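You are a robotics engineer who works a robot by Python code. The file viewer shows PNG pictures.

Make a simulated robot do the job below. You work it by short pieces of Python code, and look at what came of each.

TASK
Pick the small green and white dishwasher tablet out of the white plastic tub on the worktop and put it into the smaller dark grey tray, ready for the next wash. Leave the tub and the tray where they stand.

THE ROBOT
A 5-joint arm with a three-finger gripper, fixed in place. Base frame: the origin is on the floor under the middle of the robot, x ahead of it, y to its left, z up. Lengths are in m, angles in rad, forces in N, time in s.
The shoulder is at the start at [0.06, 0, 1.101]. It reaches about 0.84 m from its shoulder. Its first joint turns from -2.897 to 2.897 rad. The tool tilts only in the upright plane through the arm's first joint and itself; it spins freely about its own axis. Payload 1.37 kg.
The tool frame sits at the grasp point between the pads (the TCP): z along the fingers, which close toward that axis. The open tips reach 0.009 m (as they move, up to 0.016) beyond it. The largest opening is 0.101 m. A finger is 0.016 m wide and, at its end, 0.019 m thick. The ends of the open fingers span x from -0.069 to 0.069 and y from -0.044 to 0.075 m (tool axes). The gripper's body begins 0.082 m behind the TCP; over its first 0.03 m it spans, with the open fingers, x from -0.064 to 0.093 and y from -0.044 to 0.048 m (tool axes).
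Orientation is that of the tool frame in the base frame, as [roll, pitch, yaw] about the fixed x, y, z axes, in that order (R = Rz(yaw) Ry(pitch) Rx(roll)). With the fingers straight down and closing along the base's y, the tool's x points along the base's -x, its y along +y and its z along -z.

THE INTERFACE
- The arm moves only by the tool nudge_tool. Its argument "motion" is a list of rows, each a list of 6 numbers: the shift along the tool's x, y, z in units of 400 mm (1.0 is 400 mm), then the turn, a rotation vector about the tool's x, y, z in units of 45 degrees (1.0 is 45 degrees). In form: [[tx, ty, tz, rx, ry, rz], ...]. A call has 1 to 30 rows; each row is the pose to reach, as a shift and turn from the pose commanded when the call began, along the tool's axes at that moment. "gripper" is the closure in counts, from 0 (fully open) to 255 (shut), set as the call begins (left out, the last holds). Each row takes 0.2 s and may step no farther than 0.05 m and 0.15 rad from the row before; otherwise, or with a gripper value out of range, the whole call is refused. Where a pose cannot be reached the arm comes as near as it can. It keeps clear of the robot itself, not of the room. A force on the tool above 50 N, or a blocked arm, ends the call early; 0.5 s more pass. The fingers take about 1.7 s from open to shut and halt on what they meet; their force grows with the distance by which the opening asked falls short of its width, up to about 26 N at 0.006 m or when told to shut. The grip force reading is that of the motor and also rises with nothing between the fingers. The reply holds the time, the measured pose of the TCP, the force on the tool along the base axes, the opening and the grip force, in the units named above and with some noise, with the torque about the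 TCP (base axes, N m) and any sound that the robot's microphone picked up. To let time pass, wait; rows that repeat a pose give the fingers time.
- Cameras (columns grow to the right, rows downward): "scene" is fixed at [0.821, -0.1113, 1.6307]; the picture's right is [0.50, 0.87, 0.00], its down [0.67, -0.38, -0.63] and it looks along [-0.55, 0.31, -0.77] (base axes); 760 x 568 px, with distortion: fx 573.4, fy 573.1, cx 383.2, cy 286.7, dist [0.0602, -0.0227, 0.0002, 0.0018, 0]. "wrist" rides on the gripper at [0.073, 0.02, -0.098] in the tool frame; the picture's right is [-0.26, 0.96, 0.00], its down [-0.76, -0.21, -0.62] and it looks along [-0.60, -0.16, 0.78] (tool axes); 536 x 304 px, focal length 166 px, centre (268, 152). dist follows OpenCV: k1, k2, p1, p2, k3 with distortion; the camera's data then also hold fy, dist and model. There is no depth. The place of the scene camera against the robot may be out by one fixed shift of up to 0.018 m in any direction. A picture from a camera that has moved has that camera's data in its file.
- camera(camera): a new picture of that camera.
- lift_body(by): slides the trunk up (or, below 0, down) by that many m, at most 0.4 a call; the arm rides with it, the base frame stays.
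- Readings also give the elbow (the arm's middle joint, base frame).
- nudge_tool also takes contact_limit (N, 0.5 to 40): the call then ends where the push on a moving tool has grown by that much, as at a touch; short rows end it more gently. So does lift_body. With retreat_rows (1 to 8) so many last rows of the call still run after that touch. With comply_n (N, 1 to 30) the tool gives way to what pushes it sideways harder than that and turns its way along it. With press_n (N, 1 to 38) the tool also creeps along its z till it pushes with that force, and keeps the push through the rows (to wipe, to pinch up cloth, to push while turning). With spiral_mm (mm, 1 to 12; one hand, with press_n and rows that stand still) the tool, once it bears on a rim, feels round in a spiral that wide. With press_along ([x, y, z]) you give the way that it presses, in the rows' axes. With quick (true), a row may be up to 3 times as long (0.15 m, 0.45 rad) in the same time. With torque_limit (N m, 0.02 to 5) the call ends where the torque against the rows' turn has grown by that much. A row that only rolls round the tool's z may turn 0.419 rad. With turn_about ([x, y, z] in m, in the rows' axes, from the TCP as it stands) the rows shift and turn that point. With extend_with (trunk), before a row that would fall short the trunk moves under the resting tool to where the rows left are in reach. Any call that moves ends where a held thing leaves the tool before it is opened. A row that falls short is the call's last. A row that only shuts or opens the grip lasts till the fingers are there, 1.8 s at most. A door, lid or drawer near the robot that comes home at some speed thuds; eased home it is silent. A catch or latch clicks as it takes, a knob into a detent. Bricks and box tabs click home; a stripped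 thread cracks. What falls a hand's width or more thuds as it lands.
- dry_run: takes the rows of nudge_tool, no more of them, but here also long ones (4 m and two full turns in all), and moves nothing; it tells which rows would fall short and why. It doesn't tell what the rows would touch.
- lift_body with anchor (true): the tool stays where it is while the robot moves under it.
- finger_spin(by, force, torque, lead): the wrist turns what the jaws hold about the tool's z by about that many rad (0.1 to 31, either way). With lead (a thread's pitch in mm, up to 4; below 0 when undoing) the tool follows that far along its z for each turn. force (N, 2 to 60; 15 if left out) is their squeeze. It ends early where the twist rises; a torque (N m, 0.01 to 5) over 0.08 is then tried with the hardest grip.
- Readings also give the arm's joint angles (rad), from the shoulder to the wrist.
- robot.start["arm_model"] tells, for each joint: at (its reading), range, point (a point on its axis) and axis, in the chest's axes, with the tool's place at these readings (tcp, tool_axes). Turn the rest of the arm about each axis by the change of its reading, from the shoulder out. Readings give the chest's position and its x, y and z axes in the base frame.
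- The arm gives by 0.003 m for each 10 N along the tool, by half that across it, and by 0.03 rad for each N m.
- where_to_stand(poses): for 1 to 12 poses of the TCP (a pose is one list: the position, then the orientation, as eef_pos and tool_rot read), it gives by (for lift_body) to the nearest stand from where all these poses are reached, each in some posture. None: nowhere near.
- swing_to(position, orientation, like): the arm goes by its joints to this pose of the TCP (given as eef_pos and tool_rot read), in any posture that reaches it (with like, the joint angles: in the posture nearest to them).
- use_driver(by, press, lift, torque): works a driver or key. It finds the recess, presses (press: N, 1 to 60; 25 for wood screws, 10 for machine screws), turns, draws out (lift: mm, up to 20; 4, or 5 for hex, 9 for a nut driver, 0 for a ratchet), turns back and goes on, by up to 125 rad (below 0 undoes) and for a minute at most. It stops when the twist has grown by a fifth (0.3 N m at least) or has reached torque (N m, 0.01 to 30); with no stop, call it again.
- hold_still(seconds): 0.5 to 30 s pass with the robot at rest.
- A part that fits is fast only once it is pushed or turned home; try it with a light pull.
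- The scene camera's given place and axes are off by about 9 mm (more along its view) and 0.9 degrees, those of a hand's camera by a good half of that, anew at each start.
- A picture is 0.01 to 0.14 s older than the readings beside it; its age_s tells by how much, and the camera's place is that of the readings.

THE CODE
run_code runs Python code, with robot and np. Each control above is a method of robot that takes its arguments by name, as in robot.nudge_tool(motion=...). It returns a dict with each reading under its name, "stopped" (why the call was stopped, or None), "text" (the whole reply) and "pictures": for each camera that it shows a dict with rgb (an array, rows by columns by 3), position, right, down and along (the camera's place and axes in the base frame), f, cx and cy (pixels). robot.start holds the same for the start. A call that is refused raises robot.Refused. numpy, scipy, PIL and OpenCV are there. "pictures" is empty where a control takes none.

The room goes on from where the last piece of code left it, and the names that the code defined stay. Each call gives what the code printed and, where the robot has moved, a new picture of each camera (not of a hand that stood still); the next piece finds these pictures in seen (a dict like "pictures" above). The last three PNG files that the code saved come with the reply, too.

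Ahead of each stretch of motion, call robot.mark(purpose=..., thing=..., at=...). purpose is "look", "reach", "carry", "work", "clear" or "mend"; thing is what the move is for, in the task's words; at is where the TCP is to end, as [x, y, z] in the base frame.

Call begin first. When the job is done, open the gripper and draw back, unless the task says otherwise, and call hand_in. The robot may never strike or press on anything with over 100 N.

Request:
begin()

```text
The code runs in /workdir/runs/start0.
clock: 0.0
eef_pos: [0.4681, -0.0837, 1.1558]
tool_rot: [-3.141, 0.002, -3.141]
wrist_force: [-0.5, 0.5, 0.5]
wrist_torque: [0.02, 0.0, 0.02]
grip_width: 0.0985
grasp_force: 0.0
joint angles: [0.204, 0.361, 0.0, 1.398, 0.0, 1.382, -0.204]
elbow: [0.2091, -0.0328, 1.4036]
trunk travel left (down, up): [-0.5, 0.09]
chest position: [0.0001, -0.0001, 1.0995]
chest axes: [[1.0, -0.0002, 0.0001], [0.0002, 1.0, -0.0005], [-0.0001, 0.0005, 1.0]]
at 0 s; pictures: scene, wrist
```

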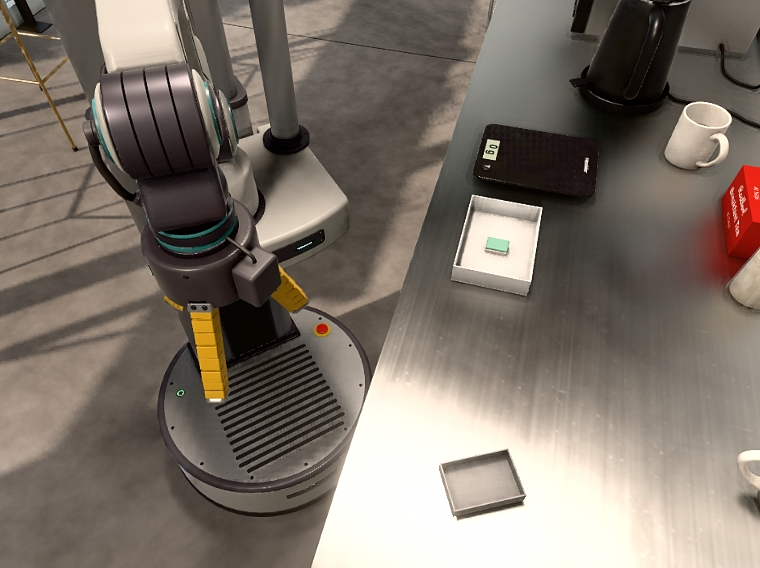

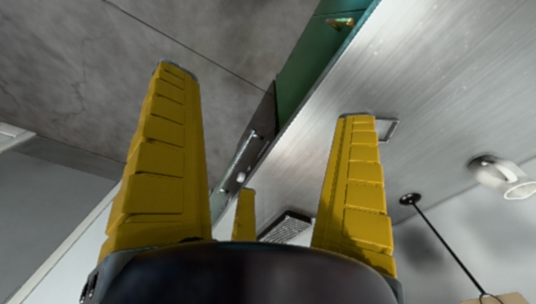

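```python
import json
from PIL import Image
s=robot.start
for k,v in s.items():
    if k not in('pictures',): print(k, v)
for c,p in s['pictures'].items():
    print(c,{k:v for k,v in p.items() if k!='rgb'})
im=Image.fromarray(s['pictures']['scene']['rgb'])
im.crop((430,180,570,310)).resize((1120,1040),Image.BICUBIC).save('a.png')
im.crop((420,430,550,540)).resize((1040,880),Image.BICUBIC).save('b.png')
Image.fromarray(s['pictures']['wrist']['rgb']).resize((1608,912),Image.BICUBIC).save('c.png')
```

```text
stopped None
text clock: 0.0
eef_pos: [0.4681, -0.0837, 1.1558]
tool_rot: [-3.141, 0.002, -3.141]
wrist_force: [-0.5, 0.5, 0.5]
wrist_torque: [0.02, 0.0, 0.02]
grip_width: 0.0985
grasp_force: 0.0
joint angles: [0.204, 0.361, 0.0, 1.398, 0.0, 1.382, -0.204]
elbow: [0.2091, -0.0328, 1.4036]
trunk travel left (down, up): [-0.5, 0.09]
chest position: [0.0001, -0.0001, 1.0995]
chest axes: [[1.0, -0.0002, 0.0001], [0.0002, 1.0, -0.0005], [-0.0001, 0.0005, 1.0]]
clock 0.0
eef_pos [0.4681, -0.0837, 1.1558]
tool_rot [-3.141, 0.002, -3.141]
wrist_force [-0.5, 0.5, 0.5]
wrist_torque [0.02, 0.0, 0.02]
grip_width 0.0985
grasp_force 0.0
joint angles [0.204, 0.361, 0.0, 1.398, 0.0, 1.382, -0.204]
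elbow [0.2091, -0.0328, 1.4036]
trunk travel left (down, up) [-0.5, 0.09]
chest position [0.0001, -0.0001, 1.0995]
chest axes [[1.0, -0.0002, 0.0001], [0.0002, 1.0, -0.0005], [-0.0001, 0.0005, 1.0]]
arm_model {'at': [0.2042, 0.36093, 0.0, 1.39818, 0.0, 1.3823, -0.20403], 'range': [[-2.86234, 2.86234], [-1.46608, 2.05949], [0.0, 0.0], [0.03491, 2.56563], [0.0, 0.0], [-2.00713, 2.00713], [-3.00197, 3.00197]], 'point': [[0.0601, -0.0005, -0.1563], [0.0601, -0.0005, 0.0001], [0.0952, -0.0078, 0.0949], [0.209, -0.0315, 0.3037], [0.2965, -0.0496, 0.3223], [0.4687, -0.0853, 0.2887], [0.4687, -0.0852, 0.2187]], 'axis': [[-0.0001, 0.0005, -1.0], [0.2027, 0.9792, 0.0005], [0.0, 0.0, 0.0], [0.2027, 0.9792, 0.0005], [0.0, 0.0, 0.0], [0.2027, 0.9792, 0.0005], [0.0, 0.0005, -1.0]], 'slides': [False, False, False, False, False, False, False], 'tcp': [0.4686, -0.0851, 0.0538], 'tool_axes': [[-1.0, 0.0002, 0.0], [0.0002, 1.0, 0.0005], [0.0, 0.0005, -1.0]]}
scene {'position': array([ 0.821 , -0.1113,  1.6307]), 'right': array([0.4955, 0.8686, 0.    ]), 'down': array([ 0.6713, -0.383 , -0.6346]), 'along': array([-0.5512,  0.3145, -0.7728]), 'f': 573.4, 'cx': 383.2, 'cy': 286.7, 'fy': 573.1, 'dist': array([ 0.0602, -0.0227,  0.0002,  0.0018,  0.    ]), 'model': 'radial', 'age_s': 0.082}
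wrist {'position': array([ 0.3957, -0.064 ,  1.2529]), 'right': array([ 0.265 ,  0.9643, -0.0013]), 'down': array([ 0.756, -0.207,  0.621]), 'along': array([ 0.5985, -0.1655, -0.7838]), 'f': 165.9, 'cx': 268.0, 'cy': 152.0, 'age_s': 0.074}
at 0 s; pictures: a.png, b.png, c.png
```

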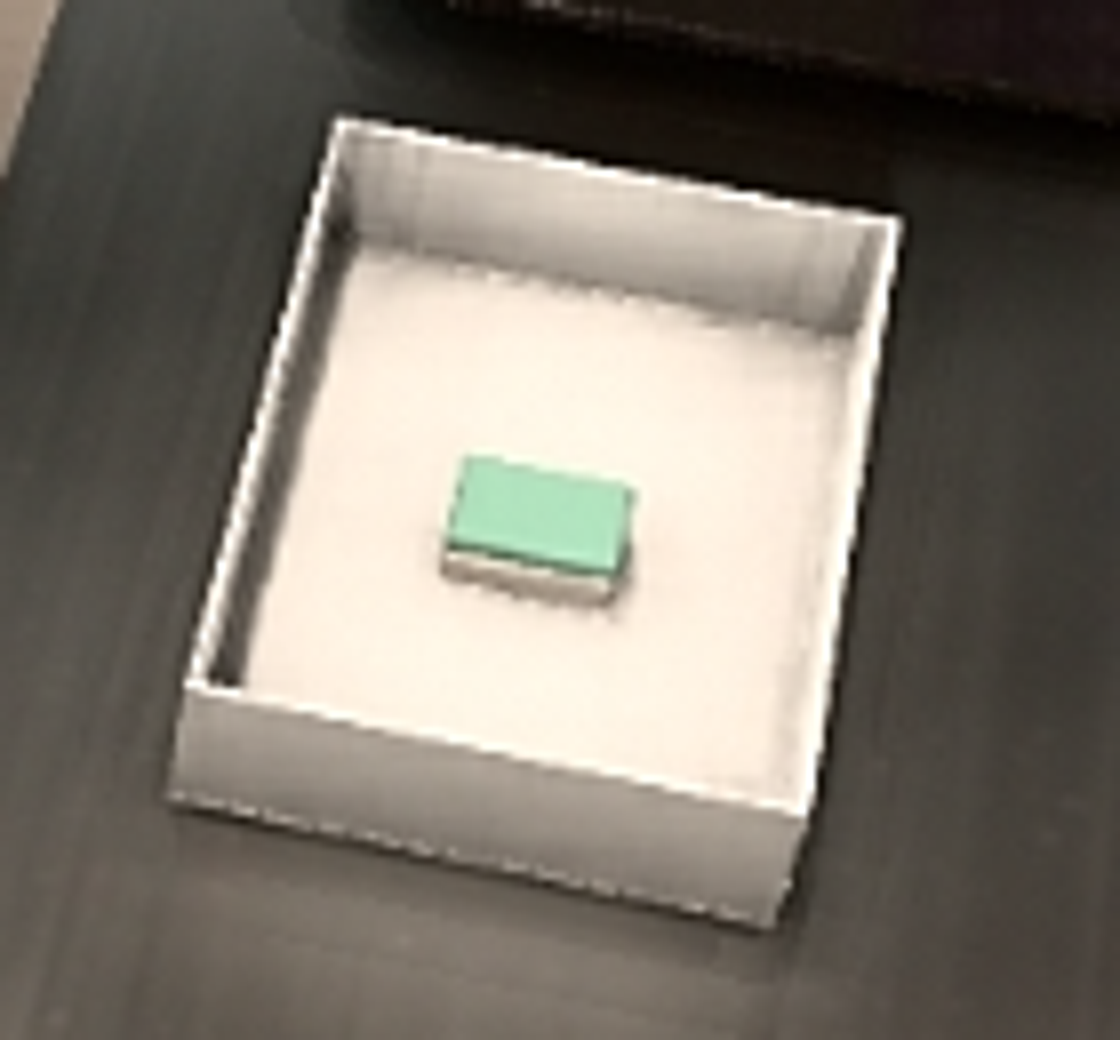

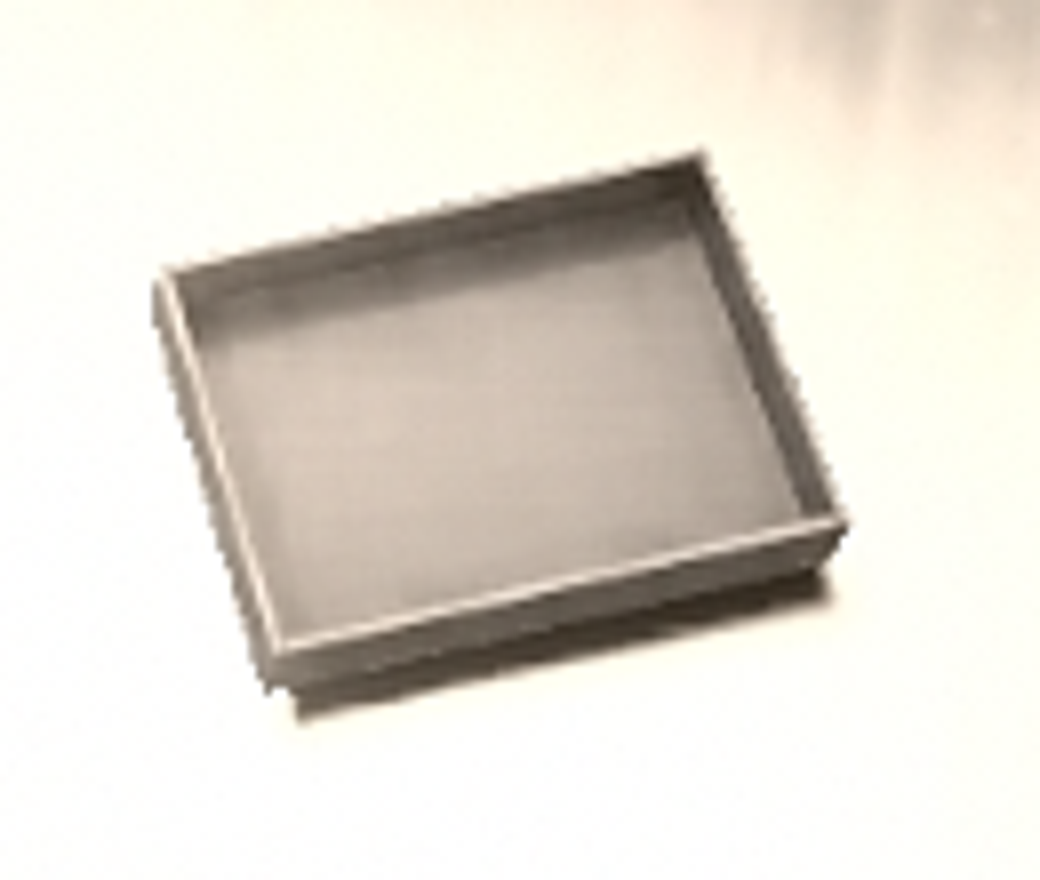

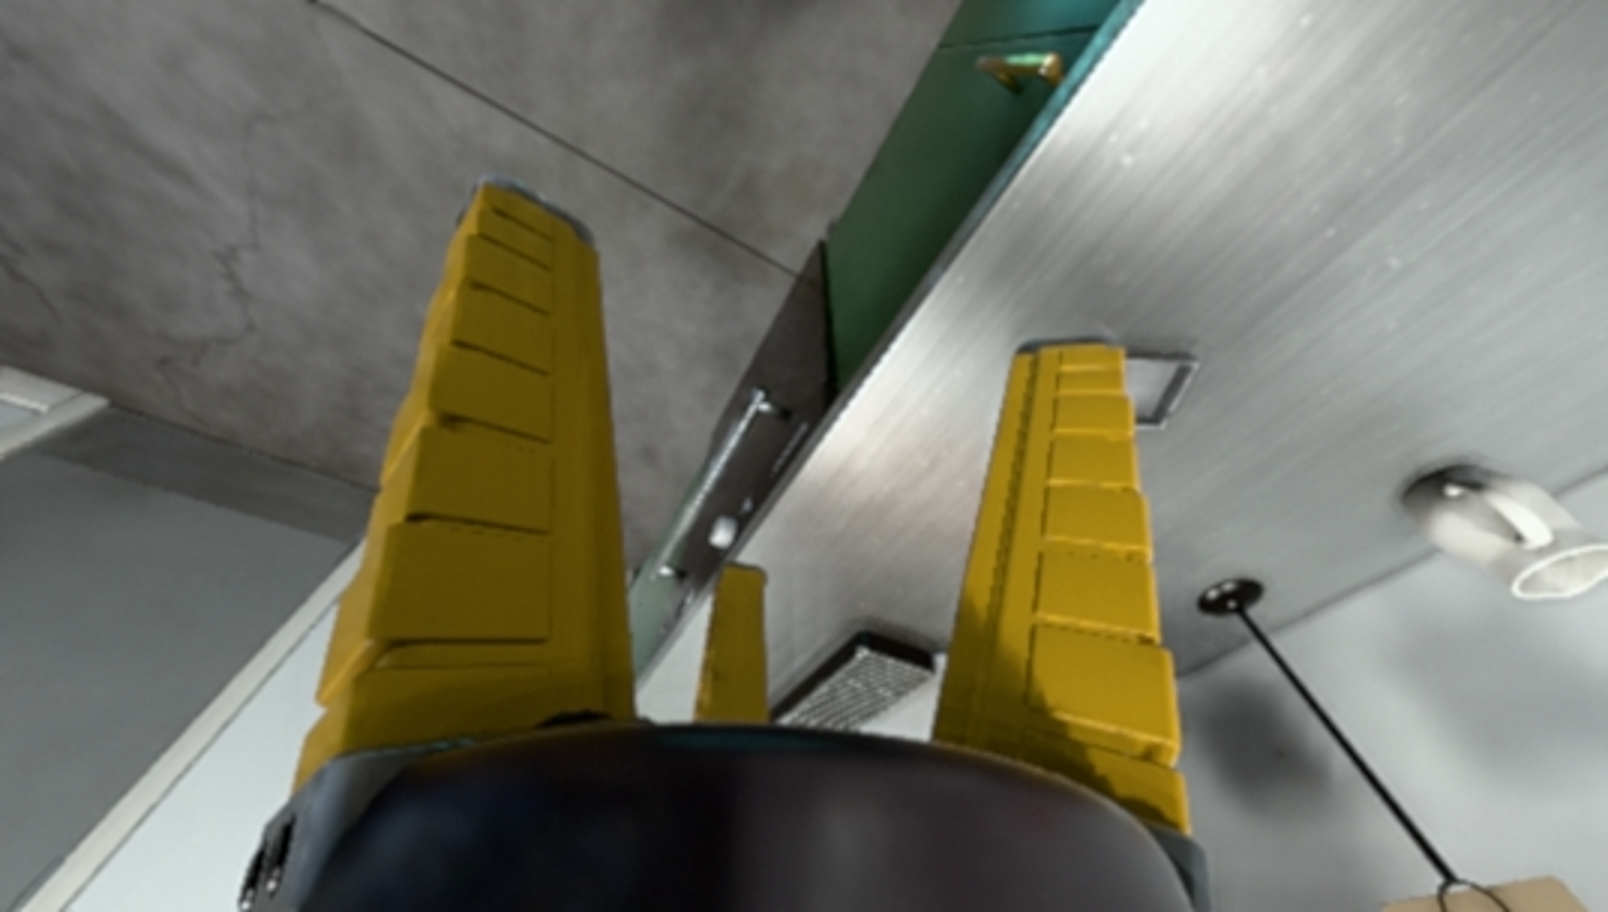

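```python
import cv2
from scipy.spatial.transform import Rotation as Rot
def ray(p,u,v):
    if 'dist' in p:
        K=np.array([[p['f'],0,p['cx']],[0,p.get('fy',p['f']),p['cy']],[0,0,1]])
        x,y=cv2.undistortPoints(np.array([[[u,v]]],float),K,np.array(p['dist']))[0,0]
    else:
        x,y=(u-p['cx'])/p['f'],(v-p['cy'])/p['f']
    d=x*np.array(p['right'])+y*np.array(p['down'])+np.array(p['along'])
    return np.array(p['position']),d/np.linalg.norm(d)
def onz(p,u,v,z):
    o,d=ray(p,u,v); return o+d*(z-o[2])/d[2]
def proj(p,X):
    X=np.atleast_2d(X)-p['position']
    c=np.stack([X@p['right'],X@p['down'],X@p['along']],1)
    if 'dist' in p:
        K=np.array([[p['f'],0,p['cx']],[0,p.get('fy',p['f']),p['cy']],[0,0,1]])
        return cv2.projectPoints(c,np.zeros(3),np.zeros(3),K,np.array(p['dist']))[0][:,0]
    return np.stack([p['cx']+p['f']*c[:,0]/c[:,2],p['cy']+p['f']*c[:,1]/c[:,2]],1)
def tri(rs):
    A=np.zeros((3,3));b=np.zeros(3)
    for o,d in rs:
        M=np.eye(3)-np.outer(d,d);A+=M;b+=M@o
    X=np.linalg.solve(A,b)
    return X,[np.linalg.norm(np.cross(X-o,d)) for o,d in rs]
np.set_printoptions(precision=4,suppress=True)
S0=s['pictures']['scene'];W0=s['pictures']['wrist']
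tray=[(420+x/8-.5,430+y/8-.5) for x,y in[(163,272),(703,152),(845,522),(278,653)]]
tub=[(430+x/8-.5,180+y/8-.5) for x,y in[(338,120),(900,220),(806,815),(188,685)]]
tab=[(430+x/8-.5,180+y/8-.5) for x,y in[(466,456),(636,486),(620,570),(446,541)]]
for w in[(1195/3-.5,360/3-.5),(1163/3-.5,426/3-.5)]:
    for t in tray:
        print(w,t,tri([ray(S0,*t),ray(W0,*w)]))
for z in(0.85,0.9,0.95):
    print(z)
    for n,L in(('tray',tray),('tub',tub),('tab',tab)):
        P=np.array([onz(S0,*q,z) for q in L]);print(n,P.mean(0),np.linalg.norm(P-np.roll(P,1,0),axis=1))
    print('edge S',[onz(S0,*q,z)[:2] for q in[(311,567),(370,385),(420,228),(477,55)]])
    print('edge W',[onz(W0,q[0]/3,q[1]/3,z)[:2] for q in[(1143,0),(945,270),(740,560)]])
Image.fromarray(W0['rgb']).crop((350,100,420,160)).resize((980,840),Image.BICUBIC).save('a.png')
Image.fromarray(S0['rgb']).crop((100,200,360,430)).resize((1040,920),Image.BICUBIC).save('b.png')
```

```text
(397.8333333333333, 119.5) (439.875, 463.5) (array([0.6058, 0.1071, 0.9662]), [np.float64(0.025122328712059293), np.float64(0.025122328712059258)])
(397.8333333333333, 119.5) (507.375, 448.5) (array([0.6334, 0.1723, 0.926 ]), [np.float64(0.007885164726952996), np.float64(0.007885164726952994)])
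(397.8333333333333, 119.5) (525.125, 494.75) (array([0.6741, 0.1932, 0.8694]), [np.float64(0.008060534491029437), np.float64(0.00806053449102938)])
(397.8333333333333, 119.5) (454.25, 511.125) (array([0.6415, 0.1184, 0.9235]), [np.float64(0.042788033448941214), np.float64(0.04278803344894139)])
(387.1666666666667, 141.5) (439.875, 463.5) (array([0.6224, 0.0863, 1.0002]), [np.float64(0.013645554428509218), np.float64(0.013645554428509225)])
(387.1666666666667, 141.5) (507.375, 448.5) (array([0.6494, 0.1403, 0.9748]), [np.float64(0.01887135360467502), np.float64(0.01887135360467508)])
(387.1666666666667, 141.5) (525.125, 494.75) (array([0.6896, 0.1564, 0.9269]), [np.float64(0.00583899679402733), np.float64(0.005838996794027383)])
(387.1666666666667, 141.5) (454.25, 511.125) (array([0.6588, 0.0957, 0.9613]), [np.float64(0.028590064134234573), np.float64(0.028590064134234688)])
0.85
tray [0.6273 0.1546 0.85  ] [0.066  0.0997 0.0663 0.0994]
tub [0.2627 0.4602 0.85  ] [0.1977 0.1396 0.199  0.1385]
tab [0.2792 0.4434 0.85  ] [0.0286 0.0398 0.0279 0.0401]
edge S [array([ 0.6119, -0.0959]), array([0.4245, 0.0915]), array([0.1724, 0.3402]), array([-0.2918,  0.8033])]
edge W [array([0.4214, 0.1387]), array([0.5507, 0.0094]), array([ 0.8408, -0.269 ])]
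0.9
tray [0.6397 0.1376 0.9   ] [0.0618 0.0933 0.062  0.093 ]
tub [0.2984 0.4236 0.9   ] [0.185  0.1306 0.1862 0.1296]
tab [0.3139 0.4079 0.9   ] [0.0268 0.0373 0.0261 0.0375]
edge S [array([ 0.6253, -0.0969]), array([0.4499, 0.0785]), array([0.2139, 0.3113]), array([-0.2205,  0.7447])]
edge W [array([0.4182, 0.1135]), array([0.5315, 0.0003]), array([ 0.7856, -0.2436])]
0.95
tray [0.6521 0.1205 0.95  ] [0.0575 0.0869 0.0578 0.0866]
tub [0.3342 0.387  0.95  ] [0.1724 0.1217 0.1735 0.1207]
tab [0.3486 0.3723 0.95  ] [0.025  0.0347 0.0243 0.0349]
edge S [array([ 0.6387, -0.0978]), array([0.4753, 0.0655]), array([0.2554, 0.2823]), array([-0.1492,  0.6862])]
edge W [array([0.415 , 0.0884]), array([ 0.5123, -0.0088]), array([ 0.7303, -0.2181])]
at 0 s; pictures: a.png, b.png
```

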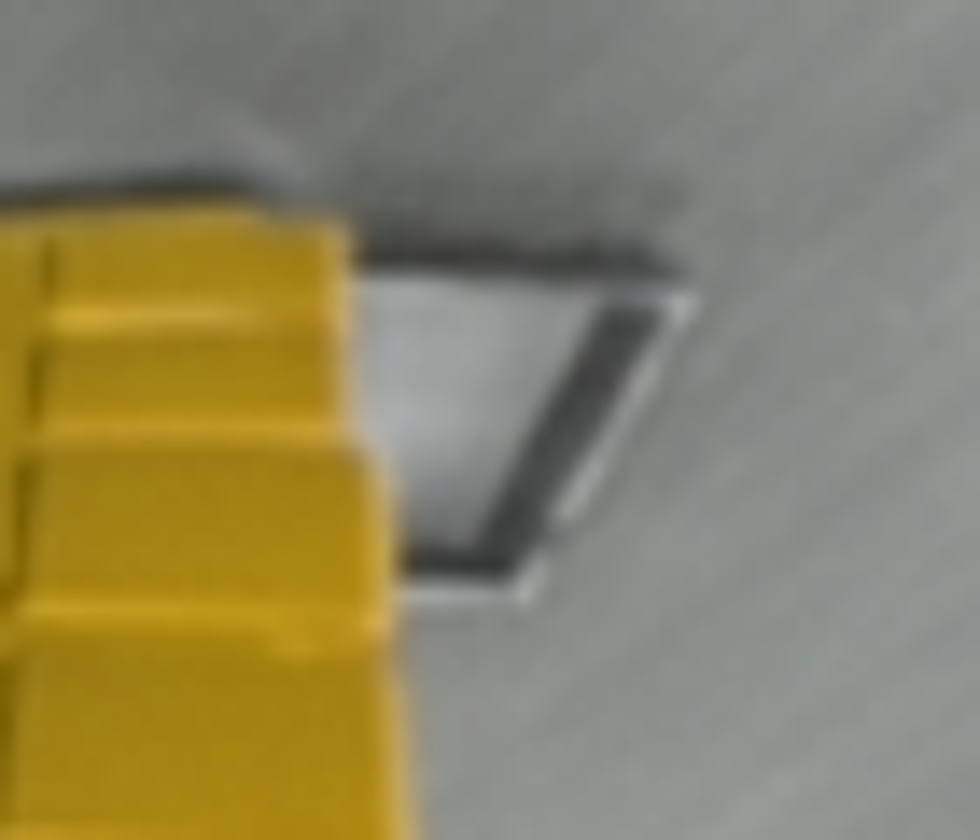

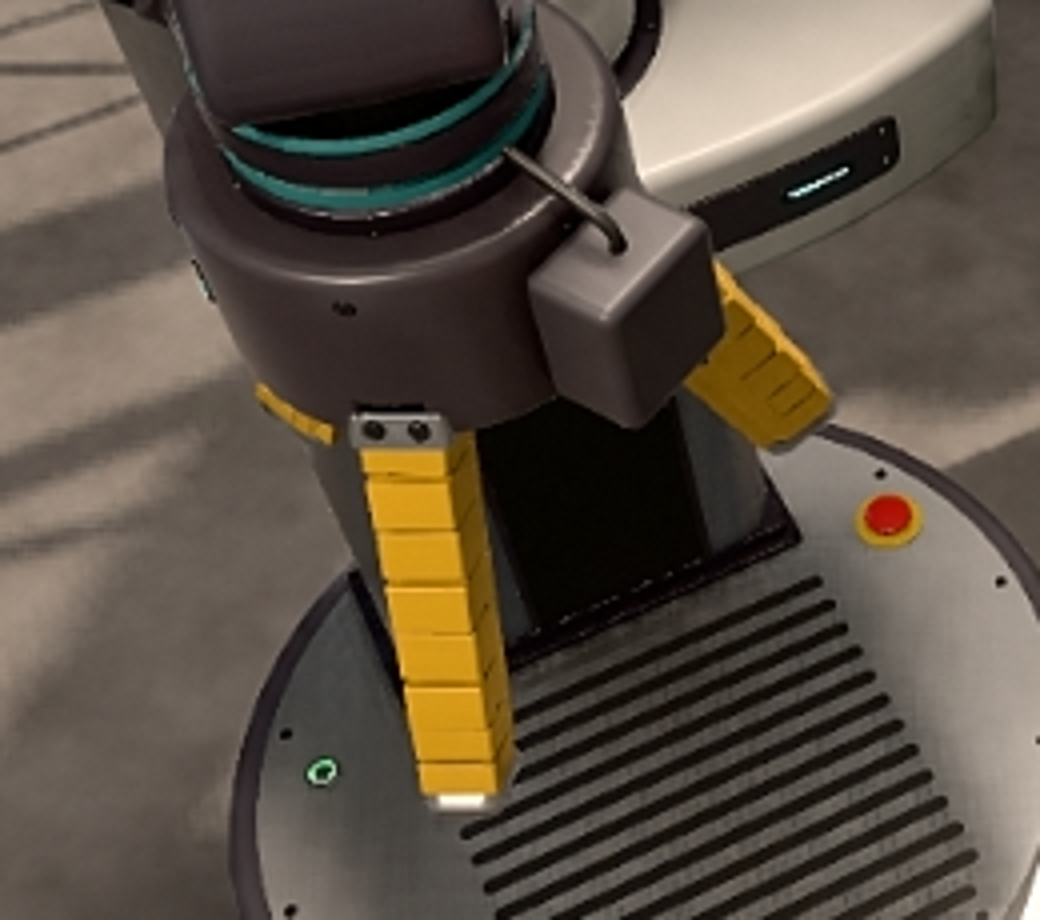

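```python
def avg(cam,n=8):
    ps=[robot.camera(camera=cam)['pictures'][cam] for _ in range(n)]
    p=dict(ps[-1]);p['rgb']=np.mean([q['rgb'].astype(float) for q in ps],0).round().astype(np.uint8);return p
S0=avg('scene');W0=avg('wrist')
from PIL import ImageDraw
def crop(p,box,k,name,pts=None,gamma=1,grid=0):
    a=(255*(p['rgb']/255.)**gamma).astype(np.uint8)
    im=Image.fromarray(a).crop(box).resize(((box[2]-box[0])*k,(box[3]-box[1])*k),Image.LANCZOS)
    d=ImageDraw.Draw(im)
    if pts is not None:
        for u,v in pts:
            x=(u+.5-box[0])*k;y=(v+.5-box[1])*k;d.ellipse((x-3,y-3,x+3,y+3),outline=(255,0,0))
    im.save(name)
crop(S0,(478,230,518,262),24,'a.png',gamma=2)
crop(S0,(432,442,532,522),12,'b.png')
for z in(0.905,):
    for top,bot in[((430+188/8-.5,180+685/8-.5),(430+170/8-.5,180+800/8-.5)),((430+806/8-.5,180+815/8-.5),(430+773/8-.5,180+928/8-.5))]:
        B=onz(S0,*bot,z);X,e=tri([ray(S0,*top),(B,np.array([0,0,1.]))]);print(B,X,e)
R0=Rot.from_euler('xyz',s['tool_rot']).as_matrix();p0=np.array(s['eef_pos'])
pts=[]
for a in(90,210,330):
    e=np.array([np.cos(np.radians(a)),np.sin(np.radians(a)),0]);t=np.array([-e[1],e[0],0])
    for r in(0.056,0.075):
        for w in(-.008,.008):
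            pts.append(p0+R0@(e*r+t*w+[0,0,0.007]))
pts=np.array(pts)
crop(S0,(140,220,340,420),5,'c.png',proj(S0,np.vstack([pts,W0['position']])))
print(proj(W0,pts)*3)
```

```text
[0.3453 0.2886 0.905 ] [0.3454 0.2887 0.9409] [np.float64(0.0001649173515624965), np.float64(0.00016491735156238383)]
[0.4333 0.3747 0.905 ] [0.4331 0.3746 0.9403] [np.float64(0.0001883288252785468), np.float64(0.00018832882527866805)]
[[1031.5434  353.472 ]
 [1031.0736  410.1231]
 [1120.11    332.8682]
 [1112.6131  392.6278]
 [ 785.5276  572.9463]
 [ 737.2353  564.9041]
 [ 773.0661  606.4932]
 [ 727.7937  599.4684]
 [ 594.7118  306.5536]
 [ 635.6971  251.7066]
 [ 509.3992  241.504 ]
 [ 547.5099  176.7532]]
at 0 s; pictures: a.png, b.png, c.png
```

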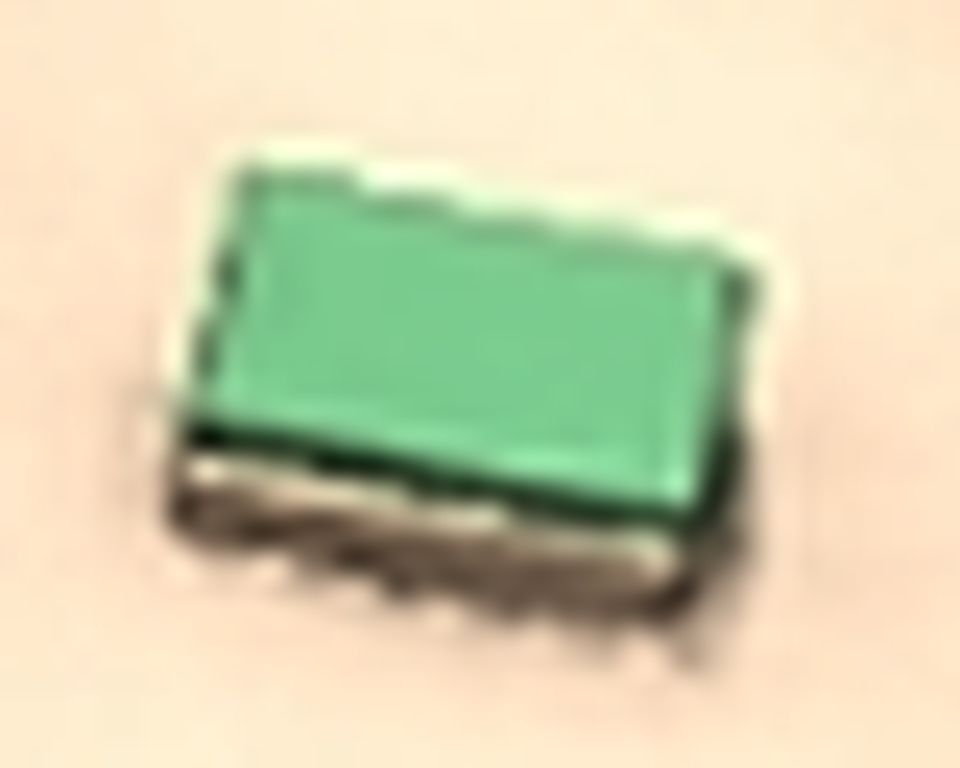

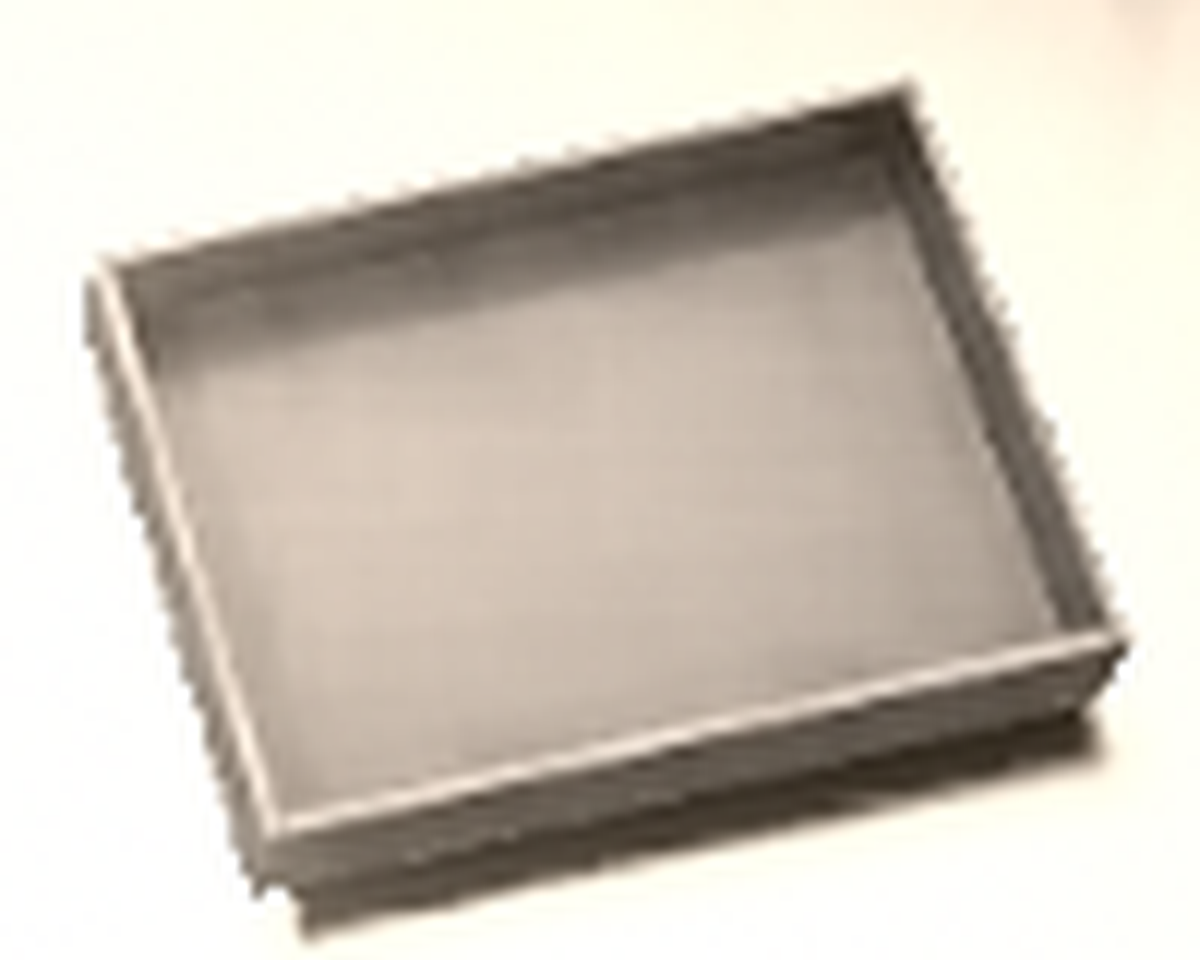

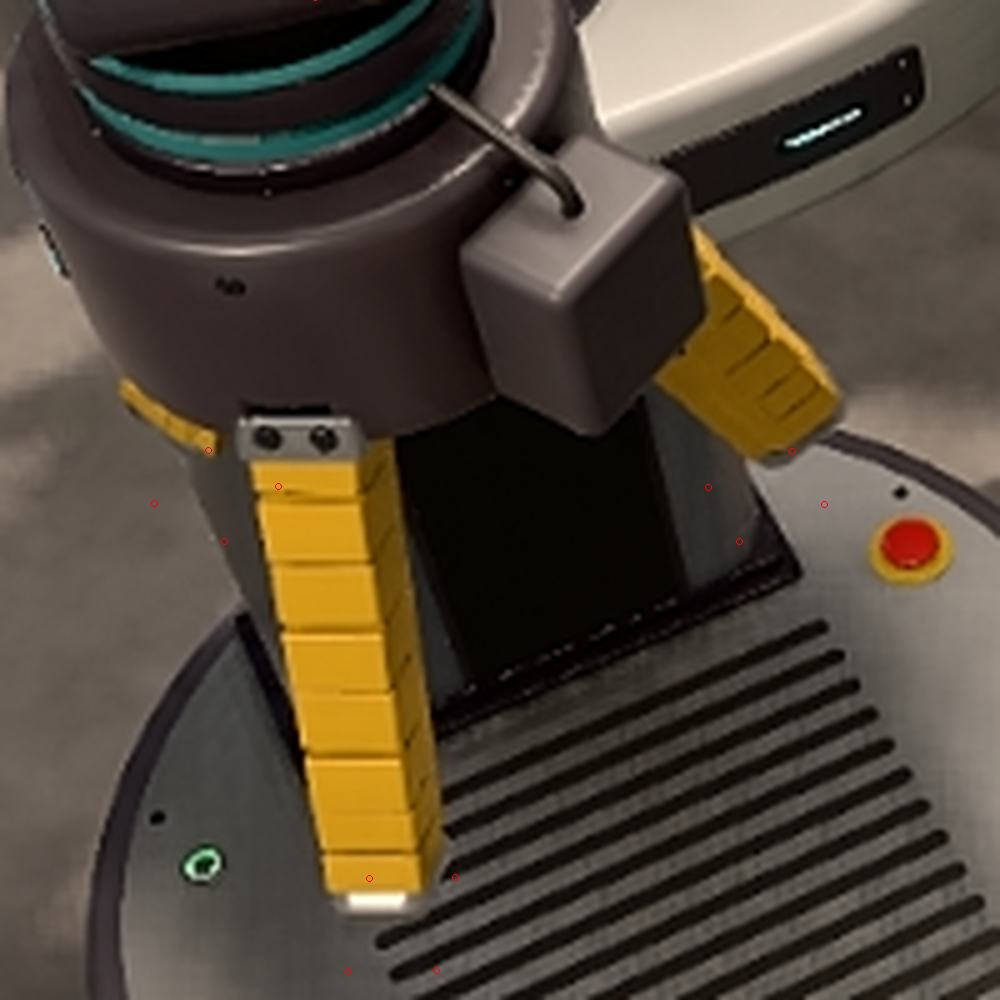

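```python
def cp(box,k,L): return [(box[0]+x/k-.5,box[1]+y/k-.5) for x,y in L]
tab=cp((478,230),24,[(235,160),(760,255),(708,510),(188,420)])
tabb=cp((478,230),24,[(680,630),(168,530)])
tray=cp((432,442),12,[(92,268),(912,80),(1128,640),(272,840)])
trayb=cp((432,442),12,[(1085,708),(255,895)])
for n,L,z in(('tab',tab,0.919),('tray',tray,0.922),('tub',tub,0.9405)):
    P=np.array([onz(S0,*q,z) for q in L]);d=(P[1]-P[0]+P[2]-P[3]);d2=(P[3]-P[0]+P[2]-P[1])
    print(n,P.mean(0),np.linalg.norm(P-np.roll(P,1,0),axis=1),np.degrees(np.arctan2(d[1],d[0])),np.degrees(np.arctan2(d2[1],d2[0])))
for T,B in((tab[2],tabb[0]),(tab[3],tabb[1]),(tray[2],trayb[0]),(tray[3],trayb[1])):
    Bp=onz(S0,*B,0.905);print(tri([ray(S0,*T),(Bp,np.array([0,0,1.]))]))
def Rdown(deg): return Rot.from_euler('z',deg,degrees=True).as_matrix()@np.diag([-1.,1,-1])
def rows_for(p0,R0,poses):
    out=[]
    for p,R in poses:
        out.append(list(R0.T@(np.array(p)-p0)/0.4)+list(Rot.from_matrix(R0.T@R).as_rotvec()/(np.pi/4)))
    return [[float(x) for x in r] for r in out]
def ease(n): 
    t=np.arange(1,n+1)/n; return 3*t**2-2*t**3
cmd_p=np.array([0.4683,-0.0842,1.155]);cmd_R=Rdown(0)
goal=np.array([0.337,0.390,1.0]);yaw=45
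poses=[]
for e in ease(17):
    p=cmd_p+(goal-cmd_p)*e; p[2]=cmd_p[2]+(goal[2]-cmd_p[2])*e**1.5
    poses.append((p,Rdown(yaw*e)))
rows=rows_for(cmd_p,cmd_R,poses)
print(np.linalg.norm(np.diff(np.array(rows)[:,:3],axis=0),axis=1).max()*.4)
print(robot.dry_run(motion=rows)['text'])
```

```text
tab [0.3267 0.3945 0.919 ] [0.0264 0.0374 0.0258 0.0364] 45.92280797193835 -44.42558115968815
tray [0.6453 0.1299 0.922 ] [0.0601 0.0918 0.0607 0.0908] 73.48731406065578 -16.600403616195287
tub [0.3274 0.3939 0.9405] [0.1748 0.1234 0.1759 0.1224] 44.40945900914536 -45.19648873188516
(array([0.3476, 0.3997, 0.9175]), [np.float64(5.3385320739328534e-05), np.float64(5.33853207392726e-05)])
(array([0.3217, 0.374 , 0.9164]), [np.float64(7.638903333610623e-05), np.float64(7.63890333360735e-05)])
(array([0.6876, 0.1632, 0.9256]), [np.float64(0.000322389288247493), np.float64(0.0003223892882477437)])
(array([0.661 , 0.0778, 0.9217]), [np.float64(9.461652860850907e-05), np.float64(9.461652860865283e-05)])
0.0457204862970484
every row is in reach
at 0 s; pictures: scene, wrist
```

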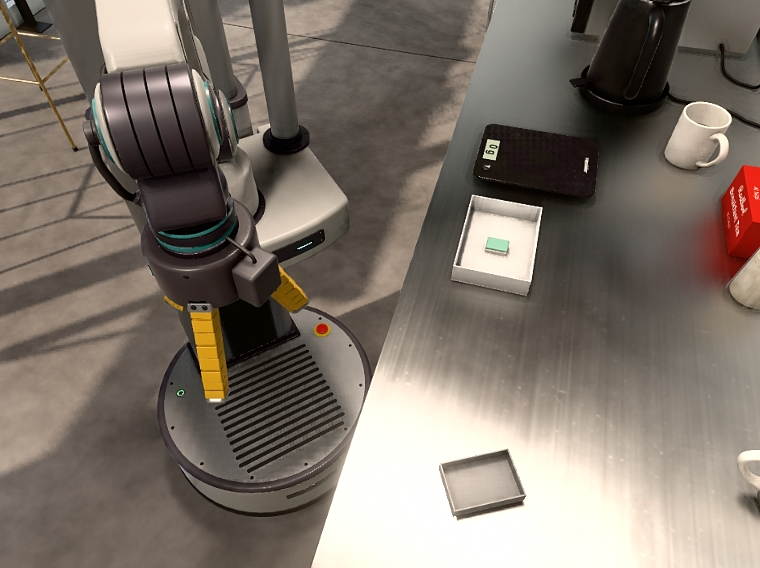

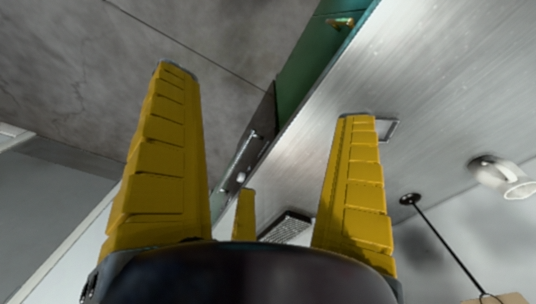

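```python
robot.mark(purpose="reach",thing="dishwasher tablet",at=goal.tolist())
r=robot.nudge_tool(motion=rows,gripper=100)
cmd_p,cmd_R=poses[-1]
print(r['text'])
S1=avg('scene');W1=avg('wrist');r1=r
crop(W1,(150,40,390,260),5,'a.png')
crop(S1,(420,130,600,310),6,'b.png')
print({k:v for k,v in W1.items() if k!='rgb'})
```

```text
clock: 4.5
eef_pos: [0.3374, 0.3907, 0.9995]
tool_rot: [-3.139, -0.002, -2.36]
wrist_force: [0.5, 0.3, -0.2]
wrist_torque: [-0.01, -0.01, 0.02]
grip_width: 0.0605
grasp_force: 2.3
joint angles: [-0.951, 0.665, 0.0, 1.461, 0.0, 1.016, 0.169]
elbow: [0.1986, 0.1932, 1.3471]
joints allow a turn about the tool's z of: [2.793, -3.142]
trunk travel left (down, up): [-0.5, 0.09]
chest position: [0.0003, 0.002, 1.1013]
chest axes: [[1.0, 0.0, 0.0003], [0.0, 1.0, -0.0018], [-0.0003, 0.0018, 1.0]]
{'position': array([0.2718, 0.3551, 1.0984]), 'right': array([-0.4921,  0.8706, -0.0021]), 'down': array([0.6827, 0.3874, 0.6196]), 'along': array([ 0.5401,  0.3035, -0.7849]), 'f': 165.9, 'cx': 268.0, 'cy': 152.0, 'age_s': 0.096}
at 5 s; pictures: scene, wrist, a.png, b.png
```

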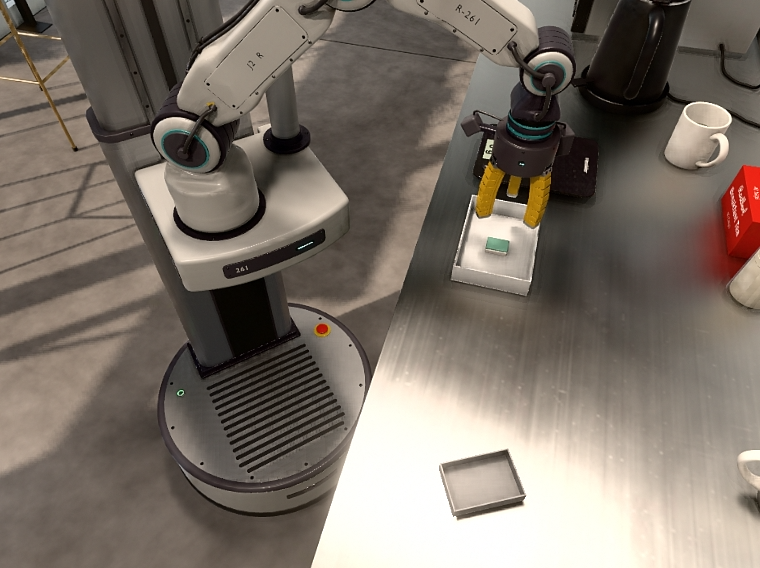

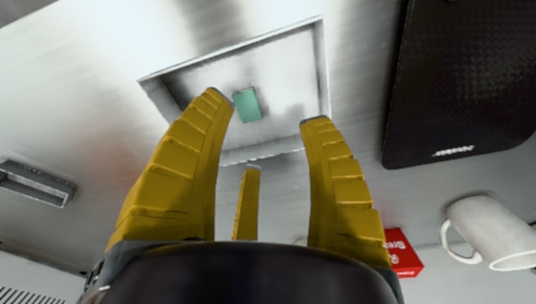

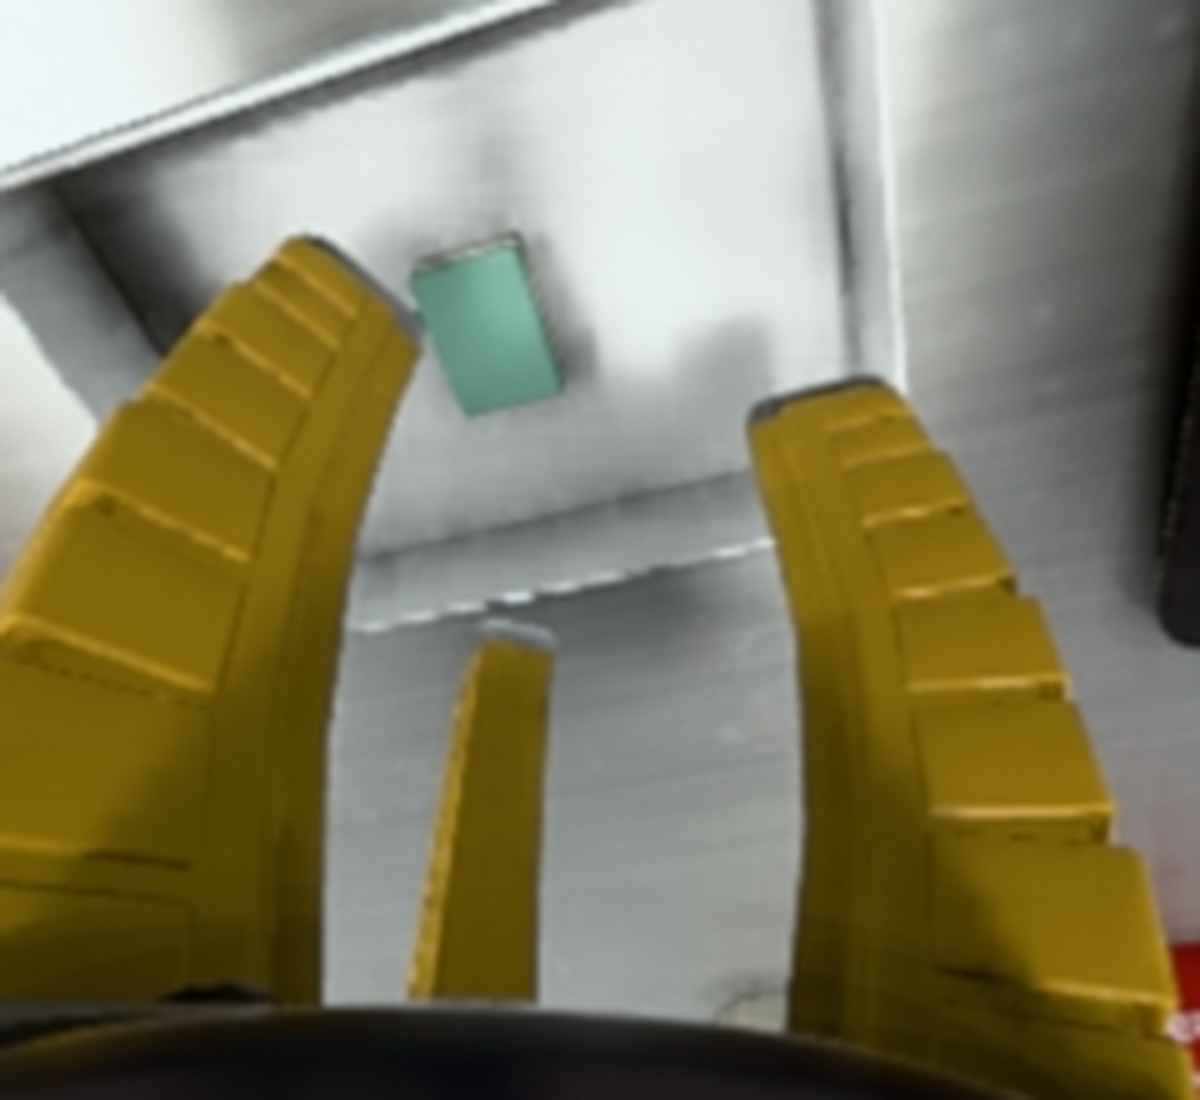

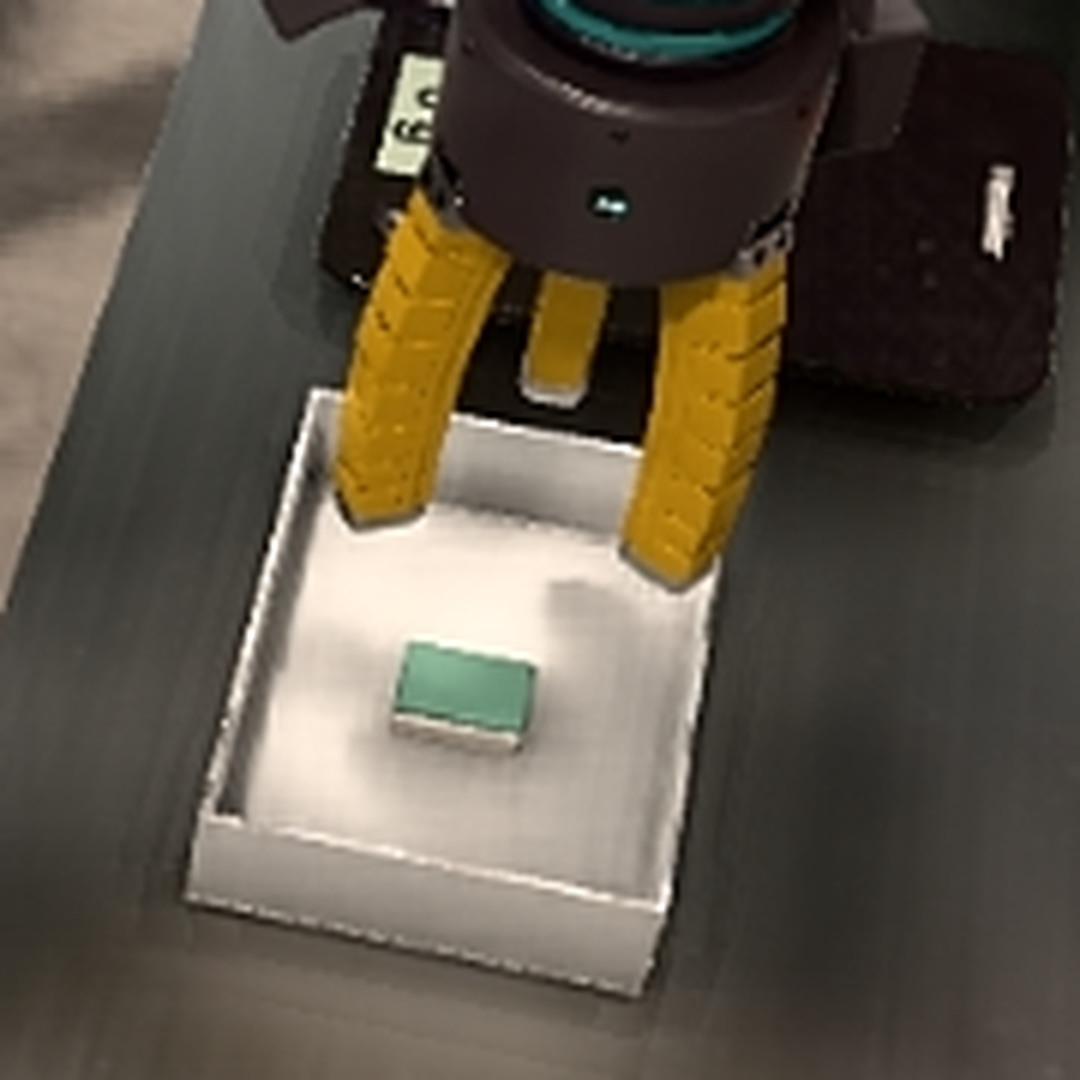

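```python
crop(W1,(125,5,345,185),6,'a.png',gamma=1.6)
crop(W1,(0,145,90,220),12,'b.png')
crop(S1,(465,160,565,260),11,'c.png')
```

```text
at 5 s; pictures: a.png, b.png, c.png
```

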